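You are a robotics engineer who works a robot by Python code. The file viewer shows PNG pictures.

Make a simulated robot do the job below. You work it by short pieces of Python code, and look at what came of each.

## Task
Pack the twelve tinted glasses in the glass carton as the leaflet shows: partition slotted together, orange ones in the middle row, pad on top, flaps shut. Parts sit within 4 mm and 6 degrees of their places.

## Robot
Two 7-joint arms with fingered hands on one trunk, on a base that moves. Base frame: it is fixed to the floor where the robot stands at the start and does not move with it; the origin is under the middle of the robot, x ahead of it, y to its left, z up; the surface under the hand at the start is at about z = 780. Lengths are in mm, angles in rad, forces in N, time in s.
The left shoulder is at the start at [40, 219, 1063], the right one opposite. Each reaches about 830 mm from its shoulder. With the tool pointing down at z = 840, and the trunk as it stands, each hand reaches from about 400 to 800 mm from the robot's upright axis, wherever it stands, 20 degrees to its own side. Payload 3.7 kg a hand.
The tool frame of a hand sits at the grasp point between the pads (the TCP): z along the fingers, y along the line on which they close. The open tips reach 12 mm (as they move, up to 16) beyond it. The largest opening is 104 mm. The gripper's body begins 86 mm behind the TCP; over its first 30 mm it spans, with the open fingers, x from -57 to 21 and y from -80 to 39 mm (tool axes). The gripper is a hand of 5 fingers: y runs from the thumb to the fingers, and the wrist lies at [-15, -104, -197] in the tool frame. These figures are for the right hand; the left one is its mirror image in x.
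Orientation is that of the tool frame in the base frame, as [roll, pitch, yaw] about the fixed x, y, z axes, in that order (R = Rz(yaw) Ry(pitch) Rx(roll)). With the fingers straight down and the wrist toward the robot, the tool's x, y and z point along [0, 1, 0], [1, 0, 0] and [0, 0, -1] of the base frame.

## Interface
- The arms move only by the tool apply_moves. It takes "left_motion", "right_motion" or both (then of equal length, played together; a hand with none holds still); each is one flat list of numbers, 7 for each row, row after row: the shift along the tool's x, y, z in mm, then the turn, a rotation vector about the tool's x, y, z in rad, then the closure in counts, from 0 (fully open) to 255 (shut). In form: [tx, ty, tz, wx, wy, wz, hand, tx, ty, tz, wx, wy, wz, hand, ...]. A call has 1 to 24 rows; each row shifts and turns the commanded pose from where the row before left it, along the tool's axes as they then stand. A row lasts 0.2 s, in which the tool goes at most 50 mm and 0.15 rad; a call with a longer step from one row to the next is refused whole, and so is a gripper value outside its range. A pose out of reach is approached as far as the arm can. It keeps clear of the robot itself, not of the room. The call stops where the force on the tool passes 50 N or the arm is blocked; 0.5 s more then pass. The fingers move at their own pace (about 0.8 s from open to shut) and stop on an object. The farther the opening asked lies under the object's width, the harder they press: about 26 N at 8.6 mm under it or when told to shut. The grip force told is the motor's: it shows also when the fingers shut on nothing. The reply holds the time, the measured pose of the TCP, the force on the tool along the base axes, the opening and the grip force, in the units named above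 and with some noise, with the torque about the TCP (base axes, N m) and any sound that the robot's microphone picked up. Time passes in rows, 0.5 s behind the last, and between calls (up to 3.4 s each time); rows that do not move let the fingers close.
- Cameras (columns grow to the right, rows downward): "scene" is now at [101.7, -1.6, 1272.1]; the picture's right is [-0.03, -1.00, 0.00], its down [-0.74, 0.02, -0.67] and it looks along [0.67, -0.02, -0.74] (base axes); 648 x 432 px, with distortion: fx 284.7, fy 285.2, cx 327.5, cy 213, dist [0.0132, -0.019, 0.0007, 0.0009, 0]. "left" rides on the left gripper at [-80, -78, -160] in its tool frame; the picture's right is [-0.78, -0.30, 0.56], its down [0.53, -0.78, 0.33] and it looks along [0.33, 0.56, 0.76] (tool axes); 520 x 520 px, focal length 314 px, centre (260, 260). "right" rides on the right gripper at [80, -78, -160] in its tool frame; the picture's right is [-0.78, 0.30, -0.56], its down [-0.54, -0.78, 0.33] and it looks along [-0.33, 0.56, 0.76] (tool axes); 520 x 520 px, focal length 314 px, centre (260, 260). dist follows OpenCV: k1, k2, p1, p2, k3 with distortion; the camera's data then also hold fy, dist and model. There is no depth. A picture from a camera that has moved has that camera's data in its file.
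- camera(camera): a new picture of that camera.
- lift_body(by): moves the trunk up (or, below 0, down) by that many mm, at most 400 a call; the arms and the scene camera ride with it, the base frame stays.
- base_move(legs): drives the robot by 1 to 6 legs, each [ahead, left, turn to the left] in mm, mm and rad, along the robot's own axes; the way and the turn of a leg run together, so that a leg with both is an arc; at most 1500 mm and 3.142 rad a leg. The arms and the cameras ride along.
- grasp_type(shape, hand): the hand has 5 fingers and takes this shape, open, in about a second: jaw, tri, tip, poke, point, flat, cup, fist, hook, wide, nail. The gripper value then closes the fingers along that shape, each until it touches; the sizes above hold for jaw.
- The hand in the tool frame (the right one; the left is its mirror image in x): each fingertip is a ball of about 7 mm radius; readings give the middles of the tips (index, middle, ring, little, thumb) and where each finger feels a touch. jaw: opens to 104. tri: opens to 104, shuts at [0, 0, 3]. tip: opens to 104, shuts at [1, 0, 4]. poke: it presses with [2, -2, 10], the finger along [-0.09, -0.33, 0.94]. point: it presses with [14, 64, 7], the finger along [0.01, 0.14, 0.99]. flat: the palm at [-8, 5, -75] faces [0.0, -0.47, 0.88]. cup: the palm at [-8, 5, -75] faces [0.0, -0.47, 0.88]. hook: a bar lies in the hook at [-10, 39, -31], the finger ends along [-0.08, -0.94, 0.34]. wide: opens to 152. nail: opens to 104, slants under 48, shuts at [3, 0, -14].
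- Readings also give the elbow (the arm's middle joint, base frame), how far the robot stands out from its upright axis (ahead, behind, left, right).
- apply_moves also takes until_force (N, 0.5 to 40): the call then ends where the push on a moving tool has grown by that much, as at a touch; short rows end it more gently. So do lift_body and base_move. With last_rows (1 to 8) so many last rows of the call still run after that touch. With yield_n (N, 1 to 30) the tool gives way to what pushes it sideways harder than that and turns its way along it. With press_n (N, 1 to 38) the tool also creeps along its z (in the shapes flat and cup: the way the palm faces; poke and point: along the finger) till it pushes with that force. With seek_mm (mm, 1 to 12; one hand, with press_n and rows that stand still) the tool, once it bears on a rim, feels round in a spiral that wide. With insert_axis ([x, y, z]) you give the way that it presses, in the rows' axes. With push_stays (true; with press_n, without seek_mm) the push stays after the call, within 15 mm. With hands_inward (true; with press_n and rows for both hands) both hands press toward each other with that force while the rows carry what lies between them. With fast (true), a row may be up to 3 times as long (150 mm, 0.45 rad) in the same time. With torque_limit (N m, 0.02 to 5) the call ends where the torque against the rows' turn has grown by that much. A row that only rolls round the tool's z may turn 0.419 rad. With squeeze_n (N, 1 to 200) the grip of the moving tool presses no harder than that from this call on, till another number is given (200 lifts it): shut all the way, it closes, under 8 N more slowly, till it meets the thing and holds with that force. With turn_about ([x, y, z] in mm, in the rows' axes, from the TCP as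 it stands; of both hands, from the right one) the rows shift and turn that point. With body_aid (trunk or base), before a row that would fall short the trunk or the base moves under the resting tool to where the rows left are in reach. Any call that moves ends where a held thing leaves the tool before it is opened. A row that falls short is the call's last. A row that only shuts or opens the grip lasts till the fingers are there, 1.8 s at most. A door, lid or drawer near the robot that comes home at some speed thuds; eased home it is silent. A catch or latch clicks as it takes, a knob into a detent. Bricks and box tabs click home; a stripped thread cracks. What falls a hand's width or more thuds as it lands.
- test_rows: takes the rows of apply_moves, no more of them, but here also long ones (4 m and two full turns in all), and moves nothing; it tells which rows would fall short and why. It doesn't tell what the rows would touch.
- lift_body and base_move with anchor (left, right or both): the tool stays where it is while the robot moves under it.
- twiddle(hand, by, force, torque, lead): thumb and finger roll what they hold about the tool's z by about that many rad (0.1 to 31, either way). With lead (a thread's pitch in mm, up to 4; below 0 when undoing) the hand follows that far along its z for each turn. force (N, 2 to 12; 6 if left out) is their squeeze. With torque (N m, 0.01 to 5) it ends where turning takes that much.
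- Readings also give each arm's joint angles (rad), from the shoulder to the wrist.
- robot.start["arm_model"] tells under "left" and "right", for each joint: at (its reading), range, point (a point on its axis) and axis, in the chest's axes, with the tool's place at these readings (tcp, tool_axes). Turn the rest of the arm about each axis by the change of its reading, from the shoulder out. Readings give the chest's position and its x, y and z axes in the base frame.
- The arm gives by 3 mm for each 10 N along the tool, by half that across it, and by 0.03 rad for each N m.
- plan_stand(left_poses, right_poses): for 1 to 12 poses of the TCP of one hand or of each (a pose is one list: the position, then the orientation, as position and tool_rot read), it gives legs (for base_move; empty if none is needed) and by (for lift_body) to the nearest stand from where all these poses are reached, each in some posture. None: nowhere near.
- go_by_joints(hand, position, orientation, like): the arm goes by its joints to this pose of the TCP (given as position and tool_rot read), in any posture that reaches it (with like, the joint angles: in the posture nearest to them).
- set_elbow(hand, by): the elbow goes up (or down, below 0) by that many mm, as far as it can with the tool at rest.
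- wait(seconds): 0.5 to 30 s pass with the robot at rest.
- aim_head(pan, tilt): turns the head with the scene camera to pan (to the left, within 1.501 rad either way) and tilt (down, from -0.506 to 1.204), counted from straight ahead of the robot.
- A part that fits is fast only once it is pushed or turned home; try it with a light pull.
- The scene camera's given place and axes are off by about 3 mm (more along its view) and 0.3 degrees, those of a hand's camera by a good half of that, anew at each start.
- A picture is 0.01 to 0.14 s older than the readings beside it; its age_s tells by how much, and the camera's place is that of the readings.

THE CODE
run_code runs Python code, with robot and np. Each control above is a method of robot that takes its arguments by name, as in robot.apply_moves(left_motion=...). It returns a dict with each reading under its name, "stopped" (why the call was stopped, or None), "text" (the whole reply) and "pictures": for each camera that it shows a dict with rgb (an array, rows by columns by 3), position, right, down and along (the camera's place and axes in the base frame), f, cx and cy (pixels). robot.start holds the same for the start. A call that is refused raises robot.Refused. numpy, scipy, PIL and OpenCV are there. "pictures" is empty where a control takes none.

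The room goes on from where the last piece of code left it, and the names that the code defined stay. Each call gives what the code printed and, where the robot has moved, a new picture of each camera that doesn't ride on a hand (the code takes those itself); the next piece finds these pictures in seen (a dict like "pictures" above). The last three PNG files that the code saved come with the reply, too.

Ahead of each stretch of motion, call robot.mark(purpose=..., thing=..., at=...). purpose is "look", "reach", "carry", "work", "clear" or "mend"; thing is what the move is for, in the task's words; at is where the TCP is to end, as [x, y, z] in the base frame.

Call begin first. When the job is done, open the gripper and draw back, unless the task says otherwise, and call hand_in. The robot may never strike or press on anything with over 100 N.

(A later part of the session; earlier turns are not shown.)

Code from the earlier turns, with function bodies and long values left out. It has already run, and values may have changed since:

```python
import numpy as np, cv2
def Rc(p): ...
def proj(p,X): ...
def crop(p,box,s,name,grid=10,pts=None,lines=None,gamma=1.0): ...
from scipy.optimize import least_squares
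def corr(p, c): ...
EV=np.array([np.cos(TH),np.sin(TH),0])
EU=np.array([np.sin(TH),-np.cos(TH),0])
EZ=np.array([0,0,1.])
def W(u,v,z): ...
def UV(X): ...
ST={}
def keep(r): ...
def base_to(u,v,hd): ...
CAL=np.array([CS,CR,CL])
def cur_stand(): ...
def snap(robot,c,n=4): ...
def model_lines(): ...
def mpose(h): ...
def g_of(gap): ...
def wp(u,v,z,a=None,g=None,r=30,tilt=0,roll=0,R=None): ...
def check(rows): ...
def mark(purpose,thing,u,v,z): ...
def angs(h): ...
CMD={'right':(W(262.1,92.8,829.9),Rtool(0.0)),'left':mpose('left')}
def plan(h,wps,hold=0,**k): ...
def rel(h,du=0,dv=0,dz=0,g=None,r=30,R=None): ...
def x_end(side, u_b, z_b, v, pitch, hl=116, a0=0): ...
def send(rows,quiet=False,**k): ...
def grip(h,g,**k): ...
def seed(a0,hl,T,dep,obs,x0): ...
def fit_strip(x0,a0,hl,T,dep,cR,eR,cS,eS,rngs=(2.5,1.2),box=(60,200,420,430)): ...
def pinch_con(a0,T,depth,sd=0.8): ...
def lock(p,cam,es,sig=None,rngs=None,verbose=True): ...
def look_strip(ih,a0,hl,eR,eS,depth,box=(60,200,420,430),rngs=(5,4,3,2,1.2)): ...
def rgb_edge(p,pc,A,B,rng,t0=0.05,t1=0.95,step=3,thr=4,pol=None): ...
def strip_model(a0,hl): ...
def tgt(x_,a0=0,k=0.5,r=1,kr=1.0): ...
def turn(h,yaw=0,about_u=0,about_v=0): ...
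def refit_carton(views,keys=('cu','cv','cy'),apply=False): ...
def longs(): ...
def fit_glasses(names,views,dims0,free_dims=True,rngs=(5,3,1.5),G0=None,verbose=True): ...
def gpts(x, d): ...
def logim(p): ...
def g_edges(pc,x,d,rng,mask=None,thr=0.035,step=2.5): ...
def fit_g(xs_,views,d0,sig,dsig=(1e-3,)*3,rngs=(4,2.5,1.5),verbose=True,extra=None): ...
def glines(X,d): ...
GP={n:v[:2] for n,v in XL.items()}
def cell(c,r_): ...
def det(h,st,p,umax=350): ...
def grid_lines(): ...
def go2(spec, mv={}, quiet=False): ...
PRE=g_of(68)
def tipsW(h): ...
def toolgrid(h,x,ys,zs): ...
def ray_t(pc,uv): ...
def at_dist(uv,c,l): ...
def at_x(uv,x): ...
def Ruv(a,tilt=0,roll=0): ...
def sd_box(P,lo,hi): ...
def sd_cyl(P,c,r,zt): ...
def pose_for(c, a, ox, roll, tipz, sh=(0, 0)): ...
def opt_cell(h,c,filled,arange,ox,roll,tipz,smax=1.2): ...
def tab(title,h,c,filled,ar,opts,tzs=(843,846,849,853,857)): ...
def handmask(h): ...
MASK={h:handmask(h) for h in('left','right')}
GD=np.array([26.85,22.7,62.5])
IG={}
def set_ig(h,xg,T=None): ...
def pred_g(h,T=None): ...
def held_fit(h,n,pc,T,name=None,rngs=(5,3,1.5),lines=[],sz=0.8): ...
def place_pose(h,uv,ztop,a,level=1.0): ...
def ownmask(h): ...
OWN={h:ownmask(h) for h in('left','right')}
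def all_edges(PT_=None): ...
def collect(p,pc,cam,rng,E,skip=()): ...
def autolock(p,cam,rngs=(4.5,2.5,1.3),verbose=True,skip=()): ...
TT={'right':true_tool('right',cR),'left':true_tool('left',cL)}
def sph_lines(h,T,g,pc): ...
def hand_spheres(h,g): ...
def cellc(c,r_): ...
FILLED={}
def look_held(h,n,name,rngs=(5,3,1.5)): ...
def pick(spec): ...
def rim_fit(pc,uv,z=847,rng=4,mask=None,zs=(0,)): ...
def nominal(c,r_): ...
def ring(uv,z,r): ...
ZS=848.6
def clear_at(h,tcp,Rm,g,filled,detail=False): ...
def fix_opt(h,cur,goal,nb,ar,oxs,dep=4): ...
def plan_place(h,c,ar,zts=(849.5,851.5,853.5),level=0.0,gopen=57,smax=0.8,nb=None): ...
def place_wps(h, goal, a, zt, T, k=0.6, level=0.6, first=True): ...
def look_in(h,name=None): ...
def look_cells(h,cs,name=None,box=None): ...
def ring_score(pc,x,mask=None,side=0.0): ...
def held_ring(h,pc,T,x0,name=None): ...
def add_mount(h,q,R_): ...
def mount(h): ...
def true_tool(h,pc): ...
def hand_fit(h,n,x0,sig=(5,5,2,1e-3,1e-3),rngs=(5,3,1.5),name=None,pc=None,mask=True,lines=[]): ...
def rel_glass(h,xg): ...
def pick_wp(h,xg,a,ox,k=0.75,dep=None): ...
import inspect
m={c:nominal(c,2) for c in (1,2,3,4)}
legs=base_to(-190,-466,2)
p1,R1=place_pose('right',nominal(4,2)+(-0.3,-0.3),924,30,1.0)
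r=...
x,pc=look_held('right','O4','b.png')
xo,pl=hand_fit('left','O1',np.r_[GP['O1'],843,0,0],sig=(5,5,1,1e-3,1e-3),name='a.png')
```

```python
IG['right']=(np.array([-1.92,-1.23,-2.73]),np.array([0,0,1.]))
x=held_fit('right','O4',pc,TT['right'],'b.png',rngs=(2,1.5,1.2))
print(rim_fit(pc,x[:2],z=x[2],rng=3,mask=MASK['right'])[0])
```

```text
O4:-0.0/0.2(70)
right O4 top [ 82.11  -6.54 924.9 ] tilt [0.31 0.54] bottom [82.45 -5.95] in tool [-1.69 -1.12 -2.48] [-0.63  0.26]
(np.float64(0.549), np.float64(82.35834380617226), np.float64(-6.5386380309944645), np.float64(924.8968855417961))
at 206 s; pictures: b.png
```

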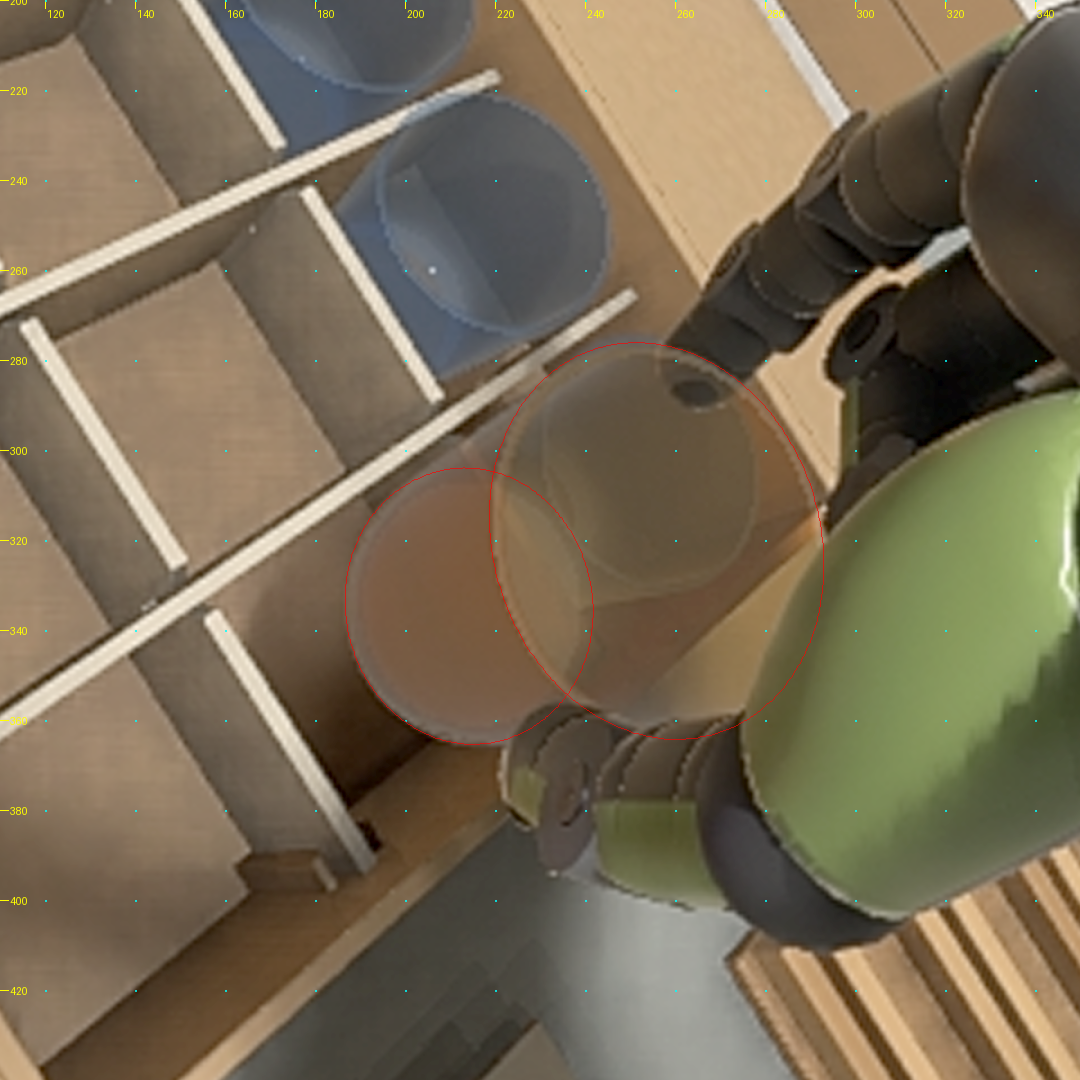

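```python
goal=nominal(4,2)+(-0.5,-0.5)
w=place_wps('right',goal,30,860,TT['right'],k=0.9)
t=pick_wp('left',xo,-40,-2.5)
mark('carry','orange glass',goal[0],goal[1],857)
r=go2({'right':(w,dict(vmax=5,acc=3,vend=3,wmax=0.03)),'left':([dict(p=t[0]+18*EZ,R=t[1],r=8),dict(p=t[0],R=t[1])],dict(vmax=5,acc=3,vend=2,wmax=0.03))},mv=dict(until_force=2.5))
x,pc=look_in('right','b.png')
xo,pl=hand_fit('left','O1',xo,sig=(5,5,0.7,1e-3,1e-3),name='a.png'); print(rel_glass('left',xo), TT['left'][1].T@(W(*xo[:3])-TT['left'][0]))
```

```text
rows 15
stopped:  | t 209.4
  right uv [ 83.85  -2.85 856.4 ] err [ 0.06  0.05 -0.09] mrad [0.5  0.29 0.69] F [ 0.37 -0.6  -0.5 ] gap 45.8 ff 7.9 elb [ 282. -337.  983.]
  left uv [-195.77   96.98  841.9 ] err [-0.23 -1.1   0.1 ] mrad [-5.32 -0.76  0.71] F [-0.59  0.55  0.1 ] gap 65.4 ff 0.1 elb [-513. -143. 1060.]
  >> right_touch: [[0.8, 25.1, 3.9], -, -, -, [-2.6, -26.9, 3.2]]
lock R [ 1.2 -1.4  0.6] [-3.1 -8.1 -2.6] 14
right true [ 80.54  -1.13 855.97] cmd [ 83.79  -2.9  856.49] glass [ 82.58  -1.22 858.44   0.21  -0.14] rim [  0.39  84.58  -0.97 858.44]
 O1:0.0/0.2(70)
left O1 [-199.3    99.91  843.03   -0.      0.  ] in tool [ 3.25  0.05 -0.3 ] cam-tool minus read [-1.08  0.8   0.84]
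[ 3.25  0.05 -0.3 ] [ 3.25  0.05 -0.3 ]
at 209 s; pictures: scene, b.png, a.png
```

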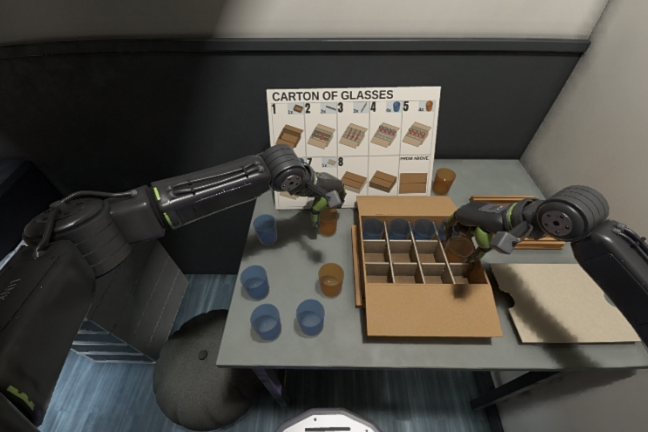

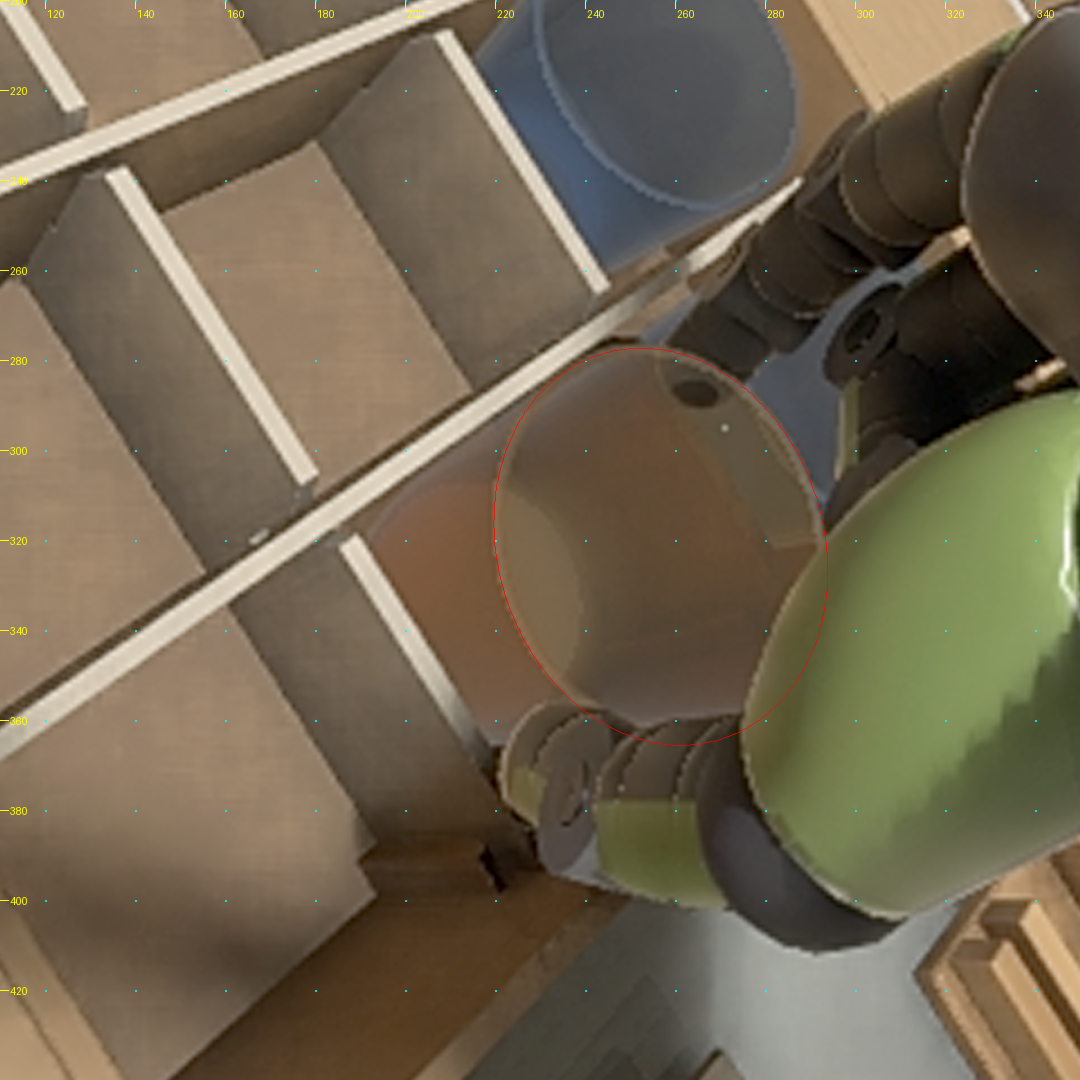

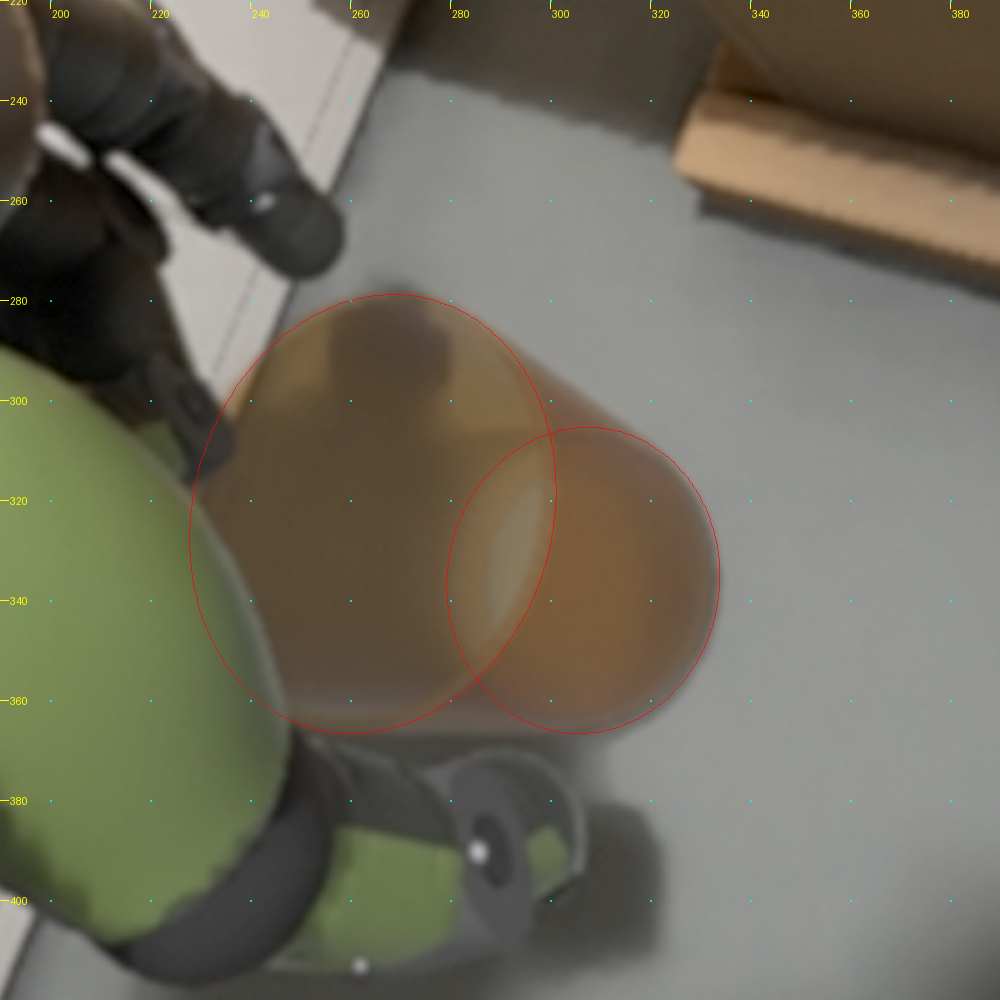

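```python
crop(pc,(0,60,360,520),2.6,'b.png',lines=model_lines() if len(inspect.signature(model_lines).parameters)==0 else [],gamma=0.7,grid=40)
```

```text
at 209 s; pictures: b.png
```

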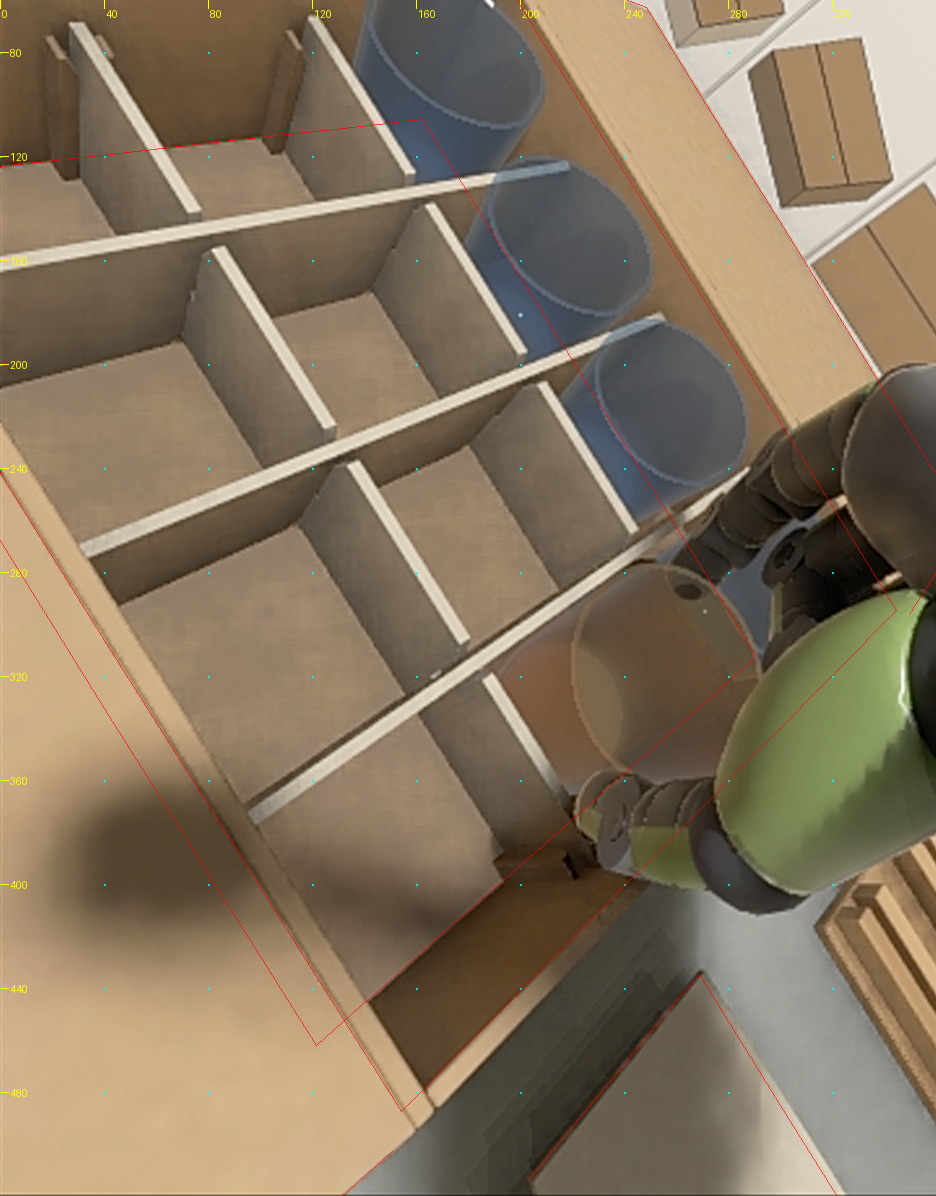

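```python
LASTX={'R':np.array([-2.3,1.3,-2.1,.0017,.0023,-.0009]),'L':np.zeros(6)}
def autolock1(p,cam,rngs=(4.5,2.5,1.3),x0=None,skip=()):
    sig=np.array((1.5,1.5,1.5,.003,.003,.003)); c=CAL['SRL'.index(cam)]; x=np.zeros(6) if x0 is None else np.array(x0,float); E=all_edges()
    for rng in rngs:
        M=collect(p,corr(p,c+x),cam,rng,E,skip)
        def res(x,rep=False):
            pc=corr(p,c+x); r=[]; o={}; f=max(0.4,rng/4); s=0
            for e,t,xy,N in M:
                d=((proj(pc,E[e][0]+t[:,None]*(E[e][1]-E[e][0]))-xy)*N).sum(1)
                r+=list(f*np.sign(d)*np.sqrt(np.log1p((d/f)**2))/0.25*min(1,np.sqrt(4/len(d)))*(0.6 if e[0] in'ls' else 1)); o[e]=(round(float(np.median(d)),1),len(d))
                s+=np.exp(-(d/0.5)**2).sum()*min(1,np.sqrt(4/len(d)))
            if rep: return s-0.3*((x/sig)**2).sum(),o
            return np.r_[r,x/sig]
        x=least_squares(res,x,x_scale='jac').x
    s,o=res(x,True); return s,x,o
p=snap(robot,'right',3)
for x0 in [None,LASTX['R']]:
    for rngs in [(4.5,2.5,1.3),(2.5,1.3)]:
        s,x,o=autolock1(p,'R',rngs,x0); q=corr(p,CAL[1]+x); print(round(s,1),x[:3],x[3:]*1000,UV(true_tool('right',q)[0]),o)
```

```text
84.0 [ 1.16 -1.35  0.6 ] [-3.   -8.04 -2.63] [ 80.5   -1.16 855.94] {'rimN': (-0.2, 32), 'rimL': (0.1, 43), 'rimR': (-0.4, 15), 'ff': (0.1, 30), 'ffL': (0.2, 11), 'nfR': (-0.2, 3), 'l0-1': (-0.1, 6), 'l11': (0.8, 3), 's2-1': (-0.2, 30), 's21': (0.1, 28), 's3-1': (0.2, 45), 's31': (0.1, 45), 's4-1': (0.3, 36), 's41': (0.1, 32)}
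85.4 [ 1.15 -1.36  0.59] [-2.97 -8.05 -2.84] [ 80.49  -1.16 855.95] {'rimN': (-0.2, 32), 'rimL': (0.1, 43), 'rimR': (-0.4, 14), 'ff': (0.1, 30), 'ffL': (0.2, 11), 'nfR': (-0.2, 3), 'l0-1': (-0.1, 6), 'l1-1': (-0.3, 3), 'l11': (0.5, 3), 's2-1': (-0.1, 26), 's21': (0.2, 23), 's3-1': (0.2, 45), 's31': (0.1, 45), 's4-1': (0.3, 36), 's41': (0.1, 33)}
140.2 [-2.74  0.85 -2.19] [-0.28  0.21 -0.93] [ 80.66  -5.08 856.1 ] {'rimF': (-0.1, 37), 'rimN': (-0.1, 32), 'rimL': (0.1, 44), 'rimR': (0.0, 13), 'ff': (-0.4, 30), 'ffL': (0.2, 11), 'nfR': (-0.1, 6), 'l0-1': (0.1, 52), 'l01': (0.2, 51), 'l1-1': (-0.1, 43), 'l11': (0.5, 41), 's2-1': (-0.3, 29), 's21': (0.2, 28), 's3-1': (0.1, 44), 's31': (0.1, 44), 's4-1': (0.2, 33), 's41': (0.2, 30)}
140.3 [-2.74  0.85 -2.18] [-0.28  0.19 -0.93] [ 80.66  -5.08 856.1 ] {'rimF': (-0.1, 37), 'rimN': (-0.1, 32), 'rimL': (0.1, 44), 'rimR': (0.0, 13), 'ff': (-0.4, 30), 'ffL': (0.2, 11), 'nfR': (-0.1, 6), 'l0-1': (0.1, 52), 'l01': (0.2, 51), 'l1-1': (-0.1, 43), 'l11': (0.5, 41), 's2-1': (-0.3, 29), 's21': (0.2, 28), 's3-1': (0.1, 44), 's31': (0.1, 44), 's4-1': (0.2, 33), 's41': (0.2, 30)}
at 209 s; pictures: none, as the robot has not moved
```

```python
autolock_old=autolock
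def autolock(p,cam,rngs=(4.5,2.5,1.3),verbose=True,skip=()):
    if cam=='S': return autolock_old(p,cam,verbose=verbose,skip=skip)
    c=CAL['SRL'.index(cam)]; B=[]
    starts=[(None,rngs),(LASTX[cam],rngs[1:]),(LASTX[cam],rngs)]
    for x0,rg in starts:
        try: B.append(autolock1(p,cam,rg,x0,skip))
        except Exception as e: pass
    b=max(B,key=lambda a:a[0])
    for ax in ('right','down'):
        for sg in (-1,1):
            x0=b[1].copy()
            # shift sideways by about 3 mm
            x0[:3]+=3*sg*np.array({'right':[1,0,0],'down':[0,1,0]}[ax])
            try: B.append(autolock1(p,cam,rngs[1:],x0,skip))
            except Exception: pass
    s,x,o=max(B,key=lambda a:a[0]); LASTX[cam]=x
    print('lock',cam,x[:3].round(1),(1000*x[3:]).round(1),o if verbose else len(o),'scores',[int(a[0]) for a in B])
    out=corr(p,c+x); out['nom']=corr(p,c); out['x']=x; return out
IG['right']=(np.array([-1.75,-1.15,-2.55]),np.array([-0.005,0.002,1.]))
import time; t0=time.time()
x,pc=look_in('right','b.png'); print(time.time()-t0, goal, IG['right'])
```

```text
lock R [-2.7  0.8 -2.2] [-0.3  0.2 -0.9] 17 scores [84, 140, 140, 71, 76, 84, 80]
right true [ 80.66  -5.08 856.1 ] cmd [ 83.79  -2.9  856.49] glass [ 82.76  -5.19 858.64  -0.     0.05] rim [  0.35  80.51  -5.69 858.64]
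10.063382625579834 [84.17 -4.67] (array([-0.65, -0.8 , -2.55]), array([-0.,  0.,  1.]))
at 209 s; pictures: b.png
```

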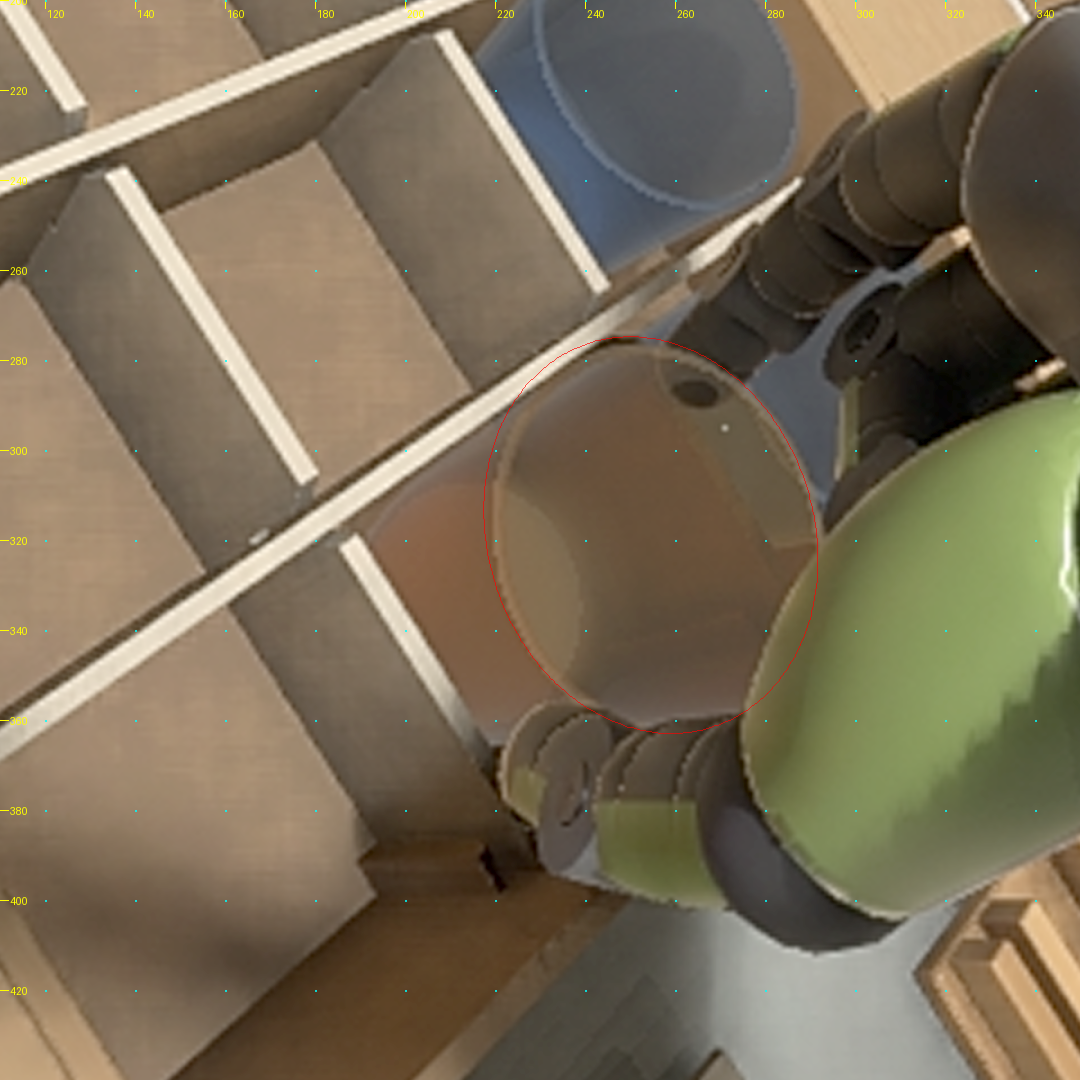

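```python
IG['right']=(np.array([-2.1,-1.25,-2.55]),np.array([-0.003,0.002,1.]))
w=place_wps('right',goal,30,849.6,TT['right'],k=1,level=0,first=False)
mark('carry','orange glass',goal[0],goal[1],847)
r=go2({'right':(w,dict(vmax=3,acc=2,vend=1.5,wmax=0.03)),'left':([rel('left',dz=-1.3)],dict(vmax=1,acc=1))},mv=dict(until_force=2))
x,pc=look_in('right','b.png')
```

```text
rows 5
stopped:  | t 210.7
  right uv [ 84.41  -2.68 848.8 ] err [-0.37 -0.06  1.36] mrad [-2.94  3.66  0.96] F [0.07 0.29 0.  ] gap 45.8 ff 8.0 elb [ 285. -339.  979.]
  left uv [-196.04   97.15  839.7 ] err [-0.5  -0.93 -0.8 ] mrad [-5.32 -0.76  0.71] F [0.17 0.27 0.6 ] gap 65.4 ff 0.2 elb [-514. -144. 1057.]
  >> right_touch: [[1.1, 24.5, 3.9], -, -, -, [-1.0, -26.6, 3.0]]
lock R [-2.6  0.1 -1. ] [ 2.1  1.1 -0.5] 17 scores [139, 139, 139, 78, 82, 83, 80]
right true [ 82.16  -4.76 847.61] cmd [ 84.77  -2.62 847.44] glass [ 84.61  -4.79 850.15  -0.06  -0.02] rim [  0.48  85.61  -5.29 850.15]
at 211 s; pictures: scene, b.png
```

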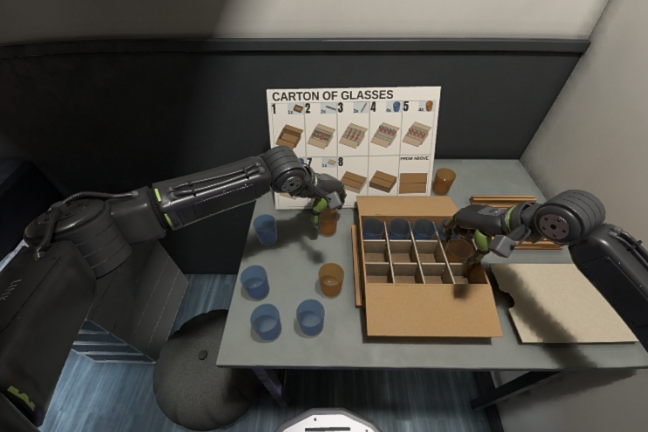

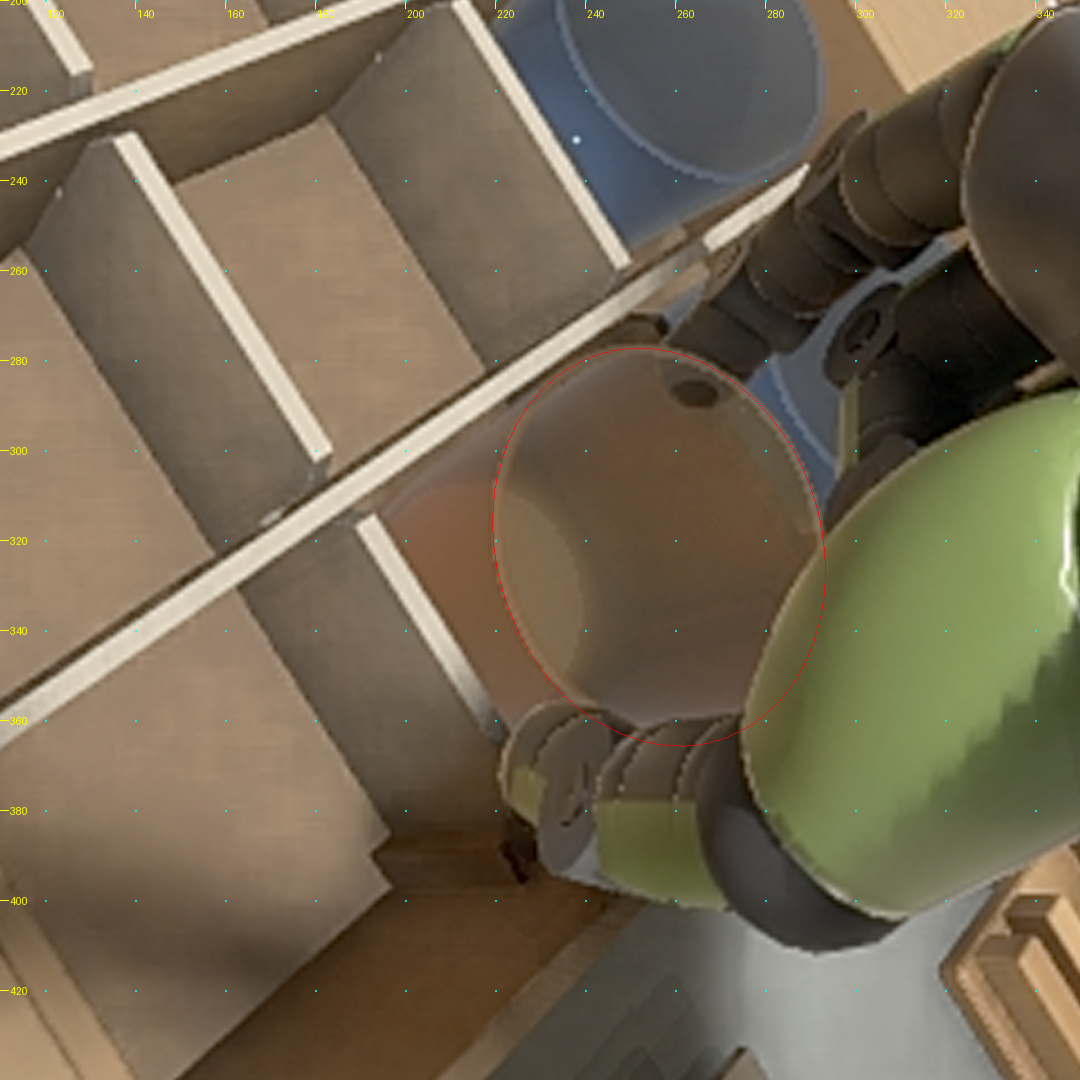

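```python
xo,pl=hand_fit('left','O1',xo,sig=(5,5,0.7,1e-3,1e-3))
mark('clear','orange glass',*UV(CMD['right'][0]))
r=send({'right':[0,0,0,0,0,0,g_of(54)],'left':[0,0,0,0,0,0,255.]},squeeze_n=8)
xo,pl=hand_fit('left','O1',xo,sig=(5,5,0.7,1e-3,1e-3)); set_ig('left',xo,TT['left'])
held_fit('left','O1',pl,TT['left'],'a.png',rngs=(2.5,1.5)); IG['left']=(IG['left'][0],IG['left'][1]*0.3+np.array([0,0,0.7]))
print(ST['right_fingertips'])
```

```text
O1:-0.0/0.2(69)
left O1 [-197.95   99.98  842.9    -0.      0.  ] in tool [ 4.35  0.18 -3.37] cam-tool minus read [ 1.31 -0.11 -0.16]
stopped:  | t 212.4
  right uv [ 84.43  -2.58 849.1 ] err [-0.34  0.04  1.66] mrad [-2.94  3.66  0.96] F [ 0.24  0.15 -0.2 ] gap 54.6 ff 0.1 elb [ 282. -337.  979.]
  left uv [-196.04   97.15  839.7 ] err [-0.5  -0.93 -0.8 ] mrad [-5.32 -0.76  0.71] F [-0.23  0.77 -0.5 ] gap 43.8 ff 8.3 elb [-514. -144. 1057.]
  >> left_mean force: [0.03, 0.15, 0.06] | left_touch: [[0.1, 22.5, 3.7], -, -, -, [-0.2, -26.1, 3.3]] | right_mean force: [0.06, 0.05, -0.36]
 O1:-0.1/0.3(62)
left O1 [-197.78   99.83  843.62   -0.      0.  ] in tool [ 4.05  0.22 -4.1 ] cam-tool minus read [ 1.21 -0.1  -0.17]
 O1:-0.1/0.3(61)
left O1 top [-197.62   99.34  844.54] tilt [-0.66 -0.06] bottom [-198.35   99.28] in tool [ 3.61 -0.06 -5.02] [ 0.6  -0.25]
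[[-0.3, 33.9, 4.1], [-8.6, -3.7, -47.5], [-25.5, -6.6, -57.7], [-35.6, -7.1, -63.8], [0.5, -36.5, 3.5]]
at 212 s; pictures: scene, a.png
```

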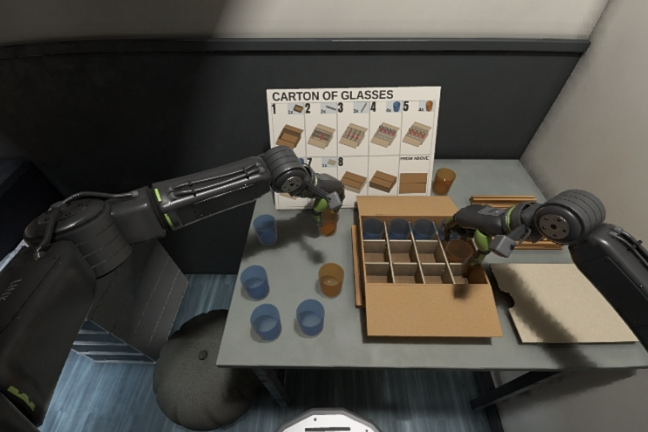

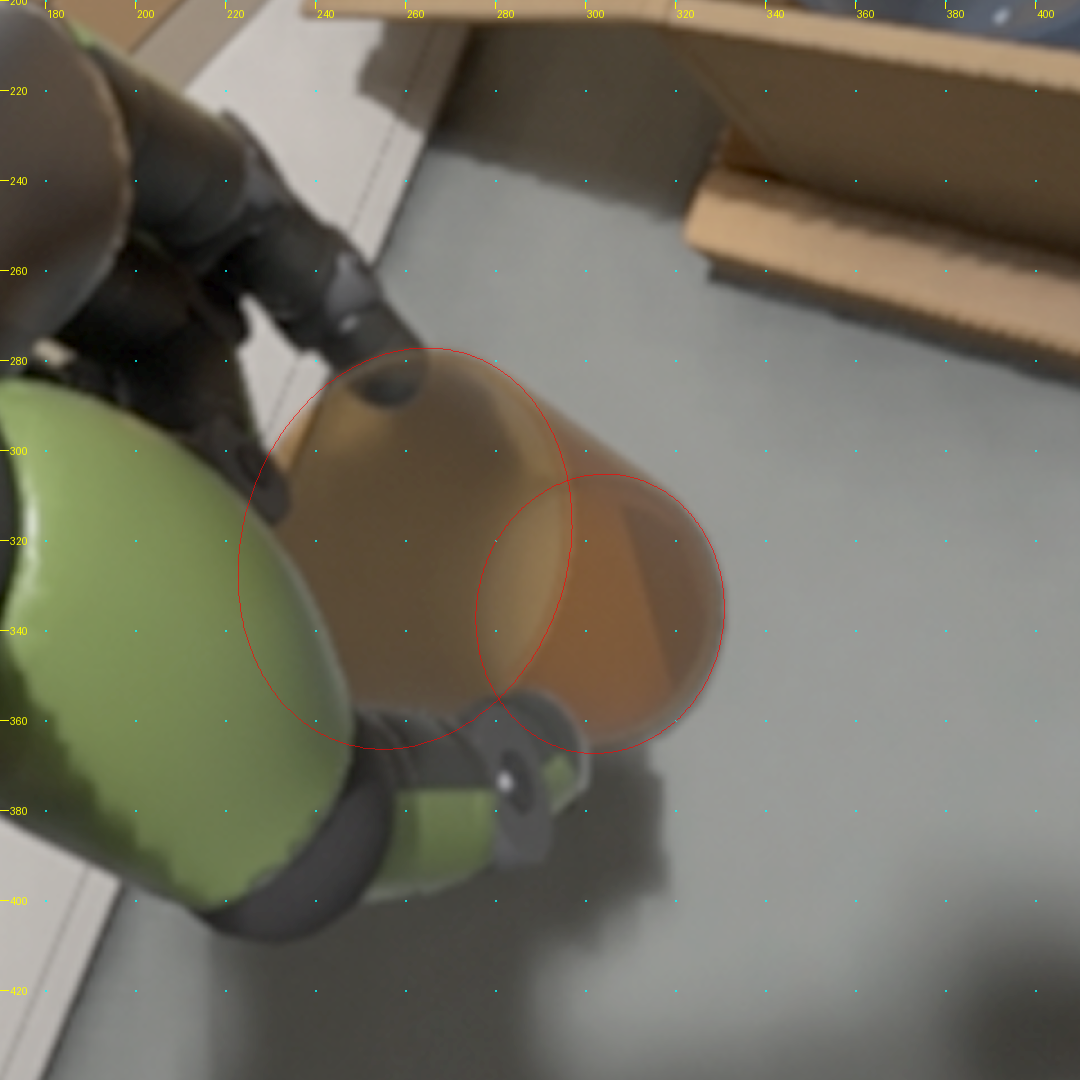

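```python
FILLED[(4,2)]=np.array([85,-5.])
IG['left']=(np.array([3.9,-0.5,-3.3]),np.array([0,0,1.]))
o=plan_place('left',(1,2),range(-42,-18,4),zts=(850,852))
a1=o[850][1]
p1,R1=place_pose('left',nominal(1,2)+(0.5,-0.3),924,a1,1.0)
mark('carry','orange glass',*UV(p1))
cr=UV(CMD['right'][0]); cl=UV(CMD['left'][0])
r=go2({'right':([rel('right',dz=24,r=4,g=g_of(54)),wp(cr[0]+12,cr[1]+50,892,r=20,g=PRE),wp(122,190,892,a=12,r=25),wp(*(GP['O3']+(2,2)),878,a=10)],dict(vmax=34,wmax=0.10,acc=9)),
       'left':([rel('left',dz=85,r=25),dict(p=p1+10*EZ-30*EU+25*EV,r=20),dict(p=p1+2*EU+2*EV,R=R1)],dict(vmax=34,wmax=0.10,acc=9))})
x,pl=look_held('left','O1','a.png',rngs=(3,2,1.3))
xo,pr=hand_fit('right','O3',np.r_[GP['O3'],843,0,0],sig=(5,5,1,1e-3,1e-3),name='b.png')
print(rim_fit(pl,FILLED[(4,2)],z=ZS,mask=OWN['left'])[0],nominal(4,2))
```

```text
left (1, 2) 850 0.9 -22 (0, 0) {'wall': [35.8, 8.7], 'part': [1.7, 0.9], 'nb': [2.7, 54.0]} {'wall': [38.2, 6.7], 'part': [0.9, 2.1], 'nb': [-0.0, 60.3]}
left (1, 2) 852 2.9 -26 (0, 0) {'wall': [37.4, 6.9], 'part': [4.0, 2.9], 'nb': [5.1, 53.5]} {'wall': [40.3, 4.5], 'part': [2.9, 3.6], 'nb': [2.5, 59.7]}
rows 12
stopped:  | t 215.3
  right uv [123.75 251.15 879.3 ] err [-0.95  0.15  1.3 ] mrad [-4.06  2.33  1.06] F [-1.19 -0.23 -1.1 ] gap 68.7 ff 0.0 elb [ 146. -143. 1046.]
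  left uv [-86.49  -2.99 921.3 ] err [0.44 0.82 0.6 ] mrad [-6.49  1.54  0.55] F [-0.29 -0.34 -0.6 ] gap 44.1 ff 7.6 elb [-438. -120. 1097.]
  >> left_touch: [[0.2, 23.8, 3.2], -, -, -, [-0.6, -26.7, 1.7]]
lock L [ 0.9  3.1 -2.9] [-1.9 -2.7 -1.9] 17 scores [65, 44, 65, 68, 103, 45, 112]
left true [-88.85  -7.37 921.44] cmd [-86.93  -3.82 920.7 ]
 O1:-0.1/0.2(65)
left O1 top [-91.92  -6.11 926.16] tilt [-0.73  0.42] bottom [-92.73  -5.65] in tool [ 3.32  0.   -4.73] [0.92 0.43]
 O3:0.0/0.2(91)
right O3 [123.87 247.62 841.99  -0.     0.  ] in tool [ 0.82 -5.18 35.06] cam-tool minus read [ 0.16  1.91 -2.27]
(np.float64(0.603), np.float64(85.25), np.float64(-6.0), 848.6) [84.67 -4.17]
at 215 s; pictures: scene, a.png, b.png
```

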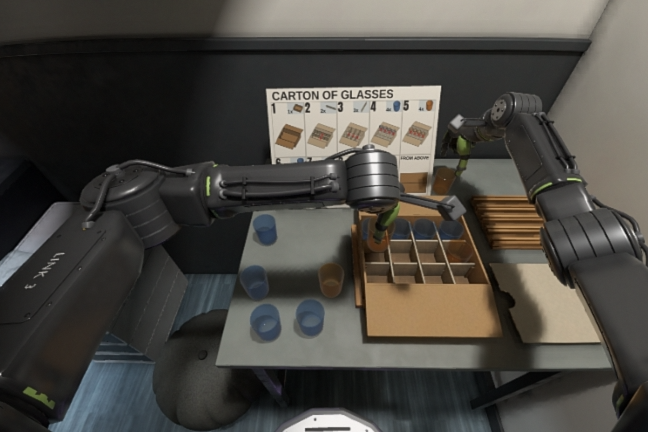

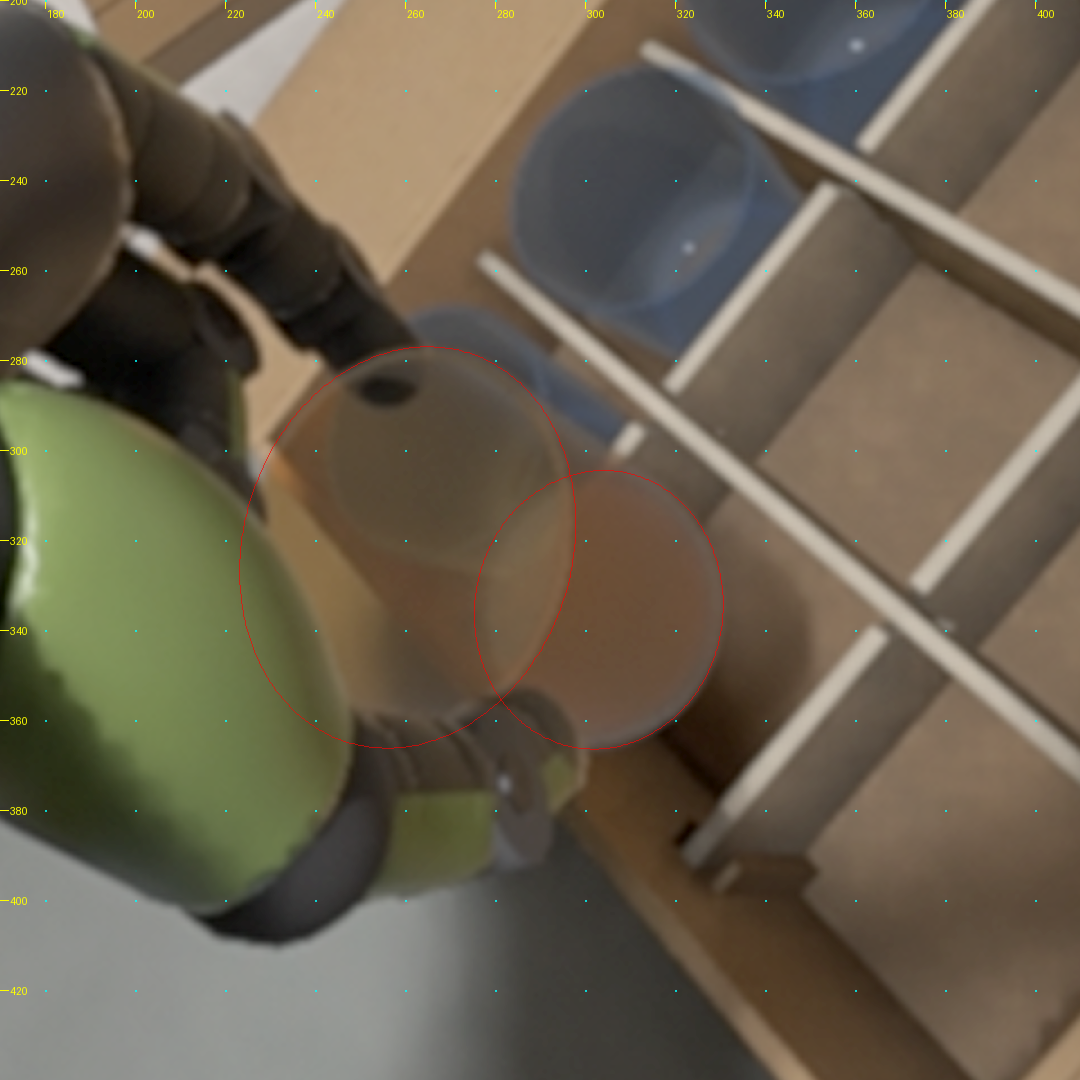

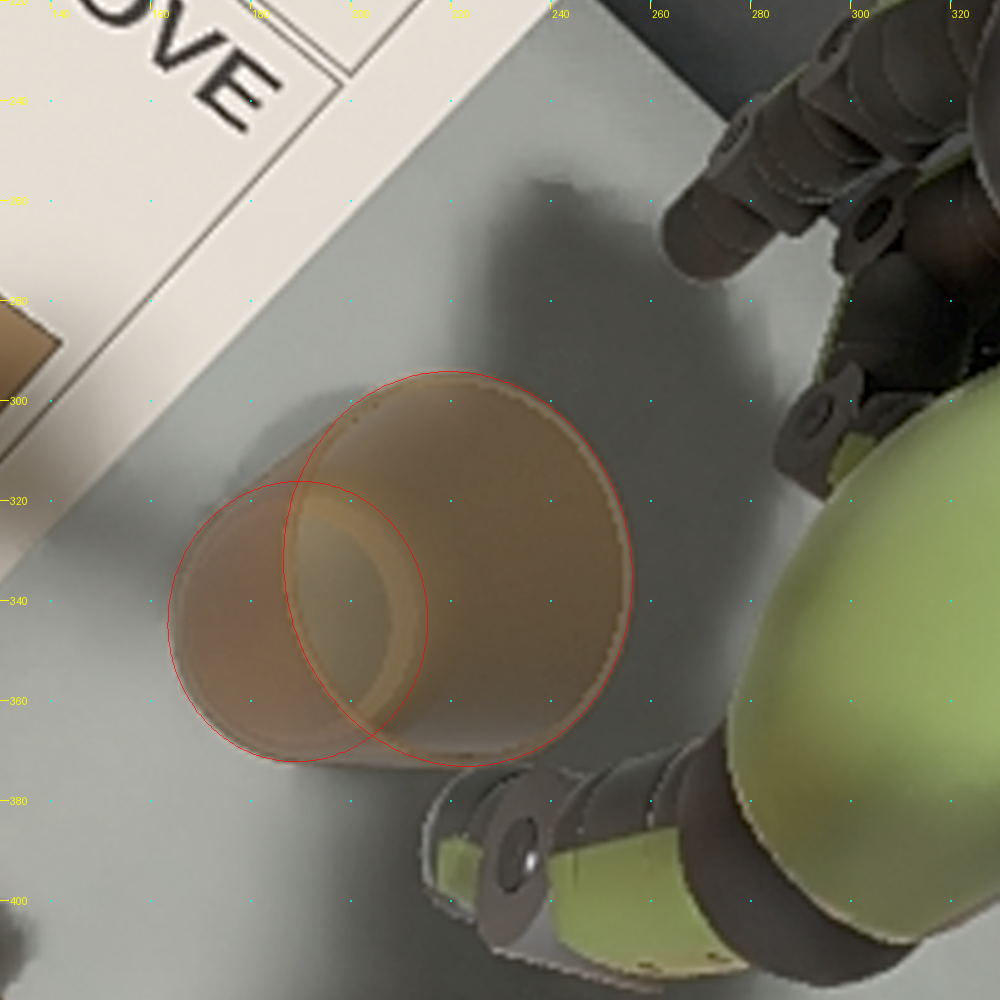

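```python
def autolock(p,cam,rngs=(4.5,2.5,1.3),verbose=True,skip=()):
    if cam=='S': return autolock_old(p,cam,verbose=verbose,skip=skip)
    c=CAL['SRL'.index(cam)]; B=[]
    for x0,rg in [(None,rngs),(LASTX[cam],rngs[1:])]:
        try: B.append(autolock1(p,cam,rg,x0,skip))
        except Exception as e: pass
    Rm=Rc(p)
    for it in range(3):
        b=max(B,key=lambda a:a[0])
        if b[0]>135 and it>=0 and len(b[2])>=16: break
        for d in (EU,-EU,EV,-EV):
            x0=b[1].copy(); x0[:3]+=3*Rm@d
            try: B.append(autolock1(p,cam,rngs[1:],x0,skip))
            except Exception: pass
        if max(a[0] for a in B)<b[0]+3: break
    s,x,o=max(B,key=lambda a:a[0]); LASTX[cam]=x
    print('lock',cam,x[:3].round(1),(1000*x[3:]).round(1),o if verbose else len(o),'scores',[int(a[0]) for a in B])
    out=corr(p,c+x); out['nom']=corr(p,c); out['x']=x; return out
pl=autolock(snap(robot,'left',3),'L',verbose=True); TT['left']=true_tool('left',pl); print(UV(TT['left'][0]))
IG['left']=(np.array([3.9,-0.5,-3.6]),np.array([0,0,1.]))
x=held_fit('left','O1',pl,TT['left'],None,rngs=(2,1.3))
print(rim_fit(pl,x[:2],z=x[2],rng=3,mask=MASK['left'])[0])
crop(pl,(170,60,520,480),2.8,'a.png',lines=[e[:2] for e in all_edges().values()]+glines({'a':x},GD),gamma=0.7,grid=40)
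```

```text
lock L [ 0.9  3.  -2.9] [-1.9 -2.8 -1.7] {'rimF': (-0.1, 38), 'rimN': (0.0, 33), 'rimL': (0.1, 13), 'rimR': (0.1, 31), 'ff': (-0.4, 30), 'ffR': (0.3, 10), 'nfL': (0.1, 11), 'l0-1': (0.3, 50), 'l01': (0.4, 50), 'l1-1': (-0.1, 38), 'l11': (0.9, 37), 's2-1': (-0.2, 28), 's21': (0.3, 24), 's3-1': (0.2, 40), 's31': (0.6, 40), 's4-1': (0.4, 36), 's41': (0.3, 35)} scores [67, 112, 62, 88, 86, 109]
[-88.84  -7.34 921.47]
 O1:0.0/0.2(61)
left O1 top [-91.84  -7.19 924.54] tilt [-1.18  2.14] bottom [-93.13  -4.84] in tool [ 2.83 -0.99 -3.07] [1.94 1.85]
(np.float64(0.519), np.float64(-92.33568515595677), np.float64(-4.692859753912489), np.float64(924.5416465910441))
at 215 s; pictures: a.png
```

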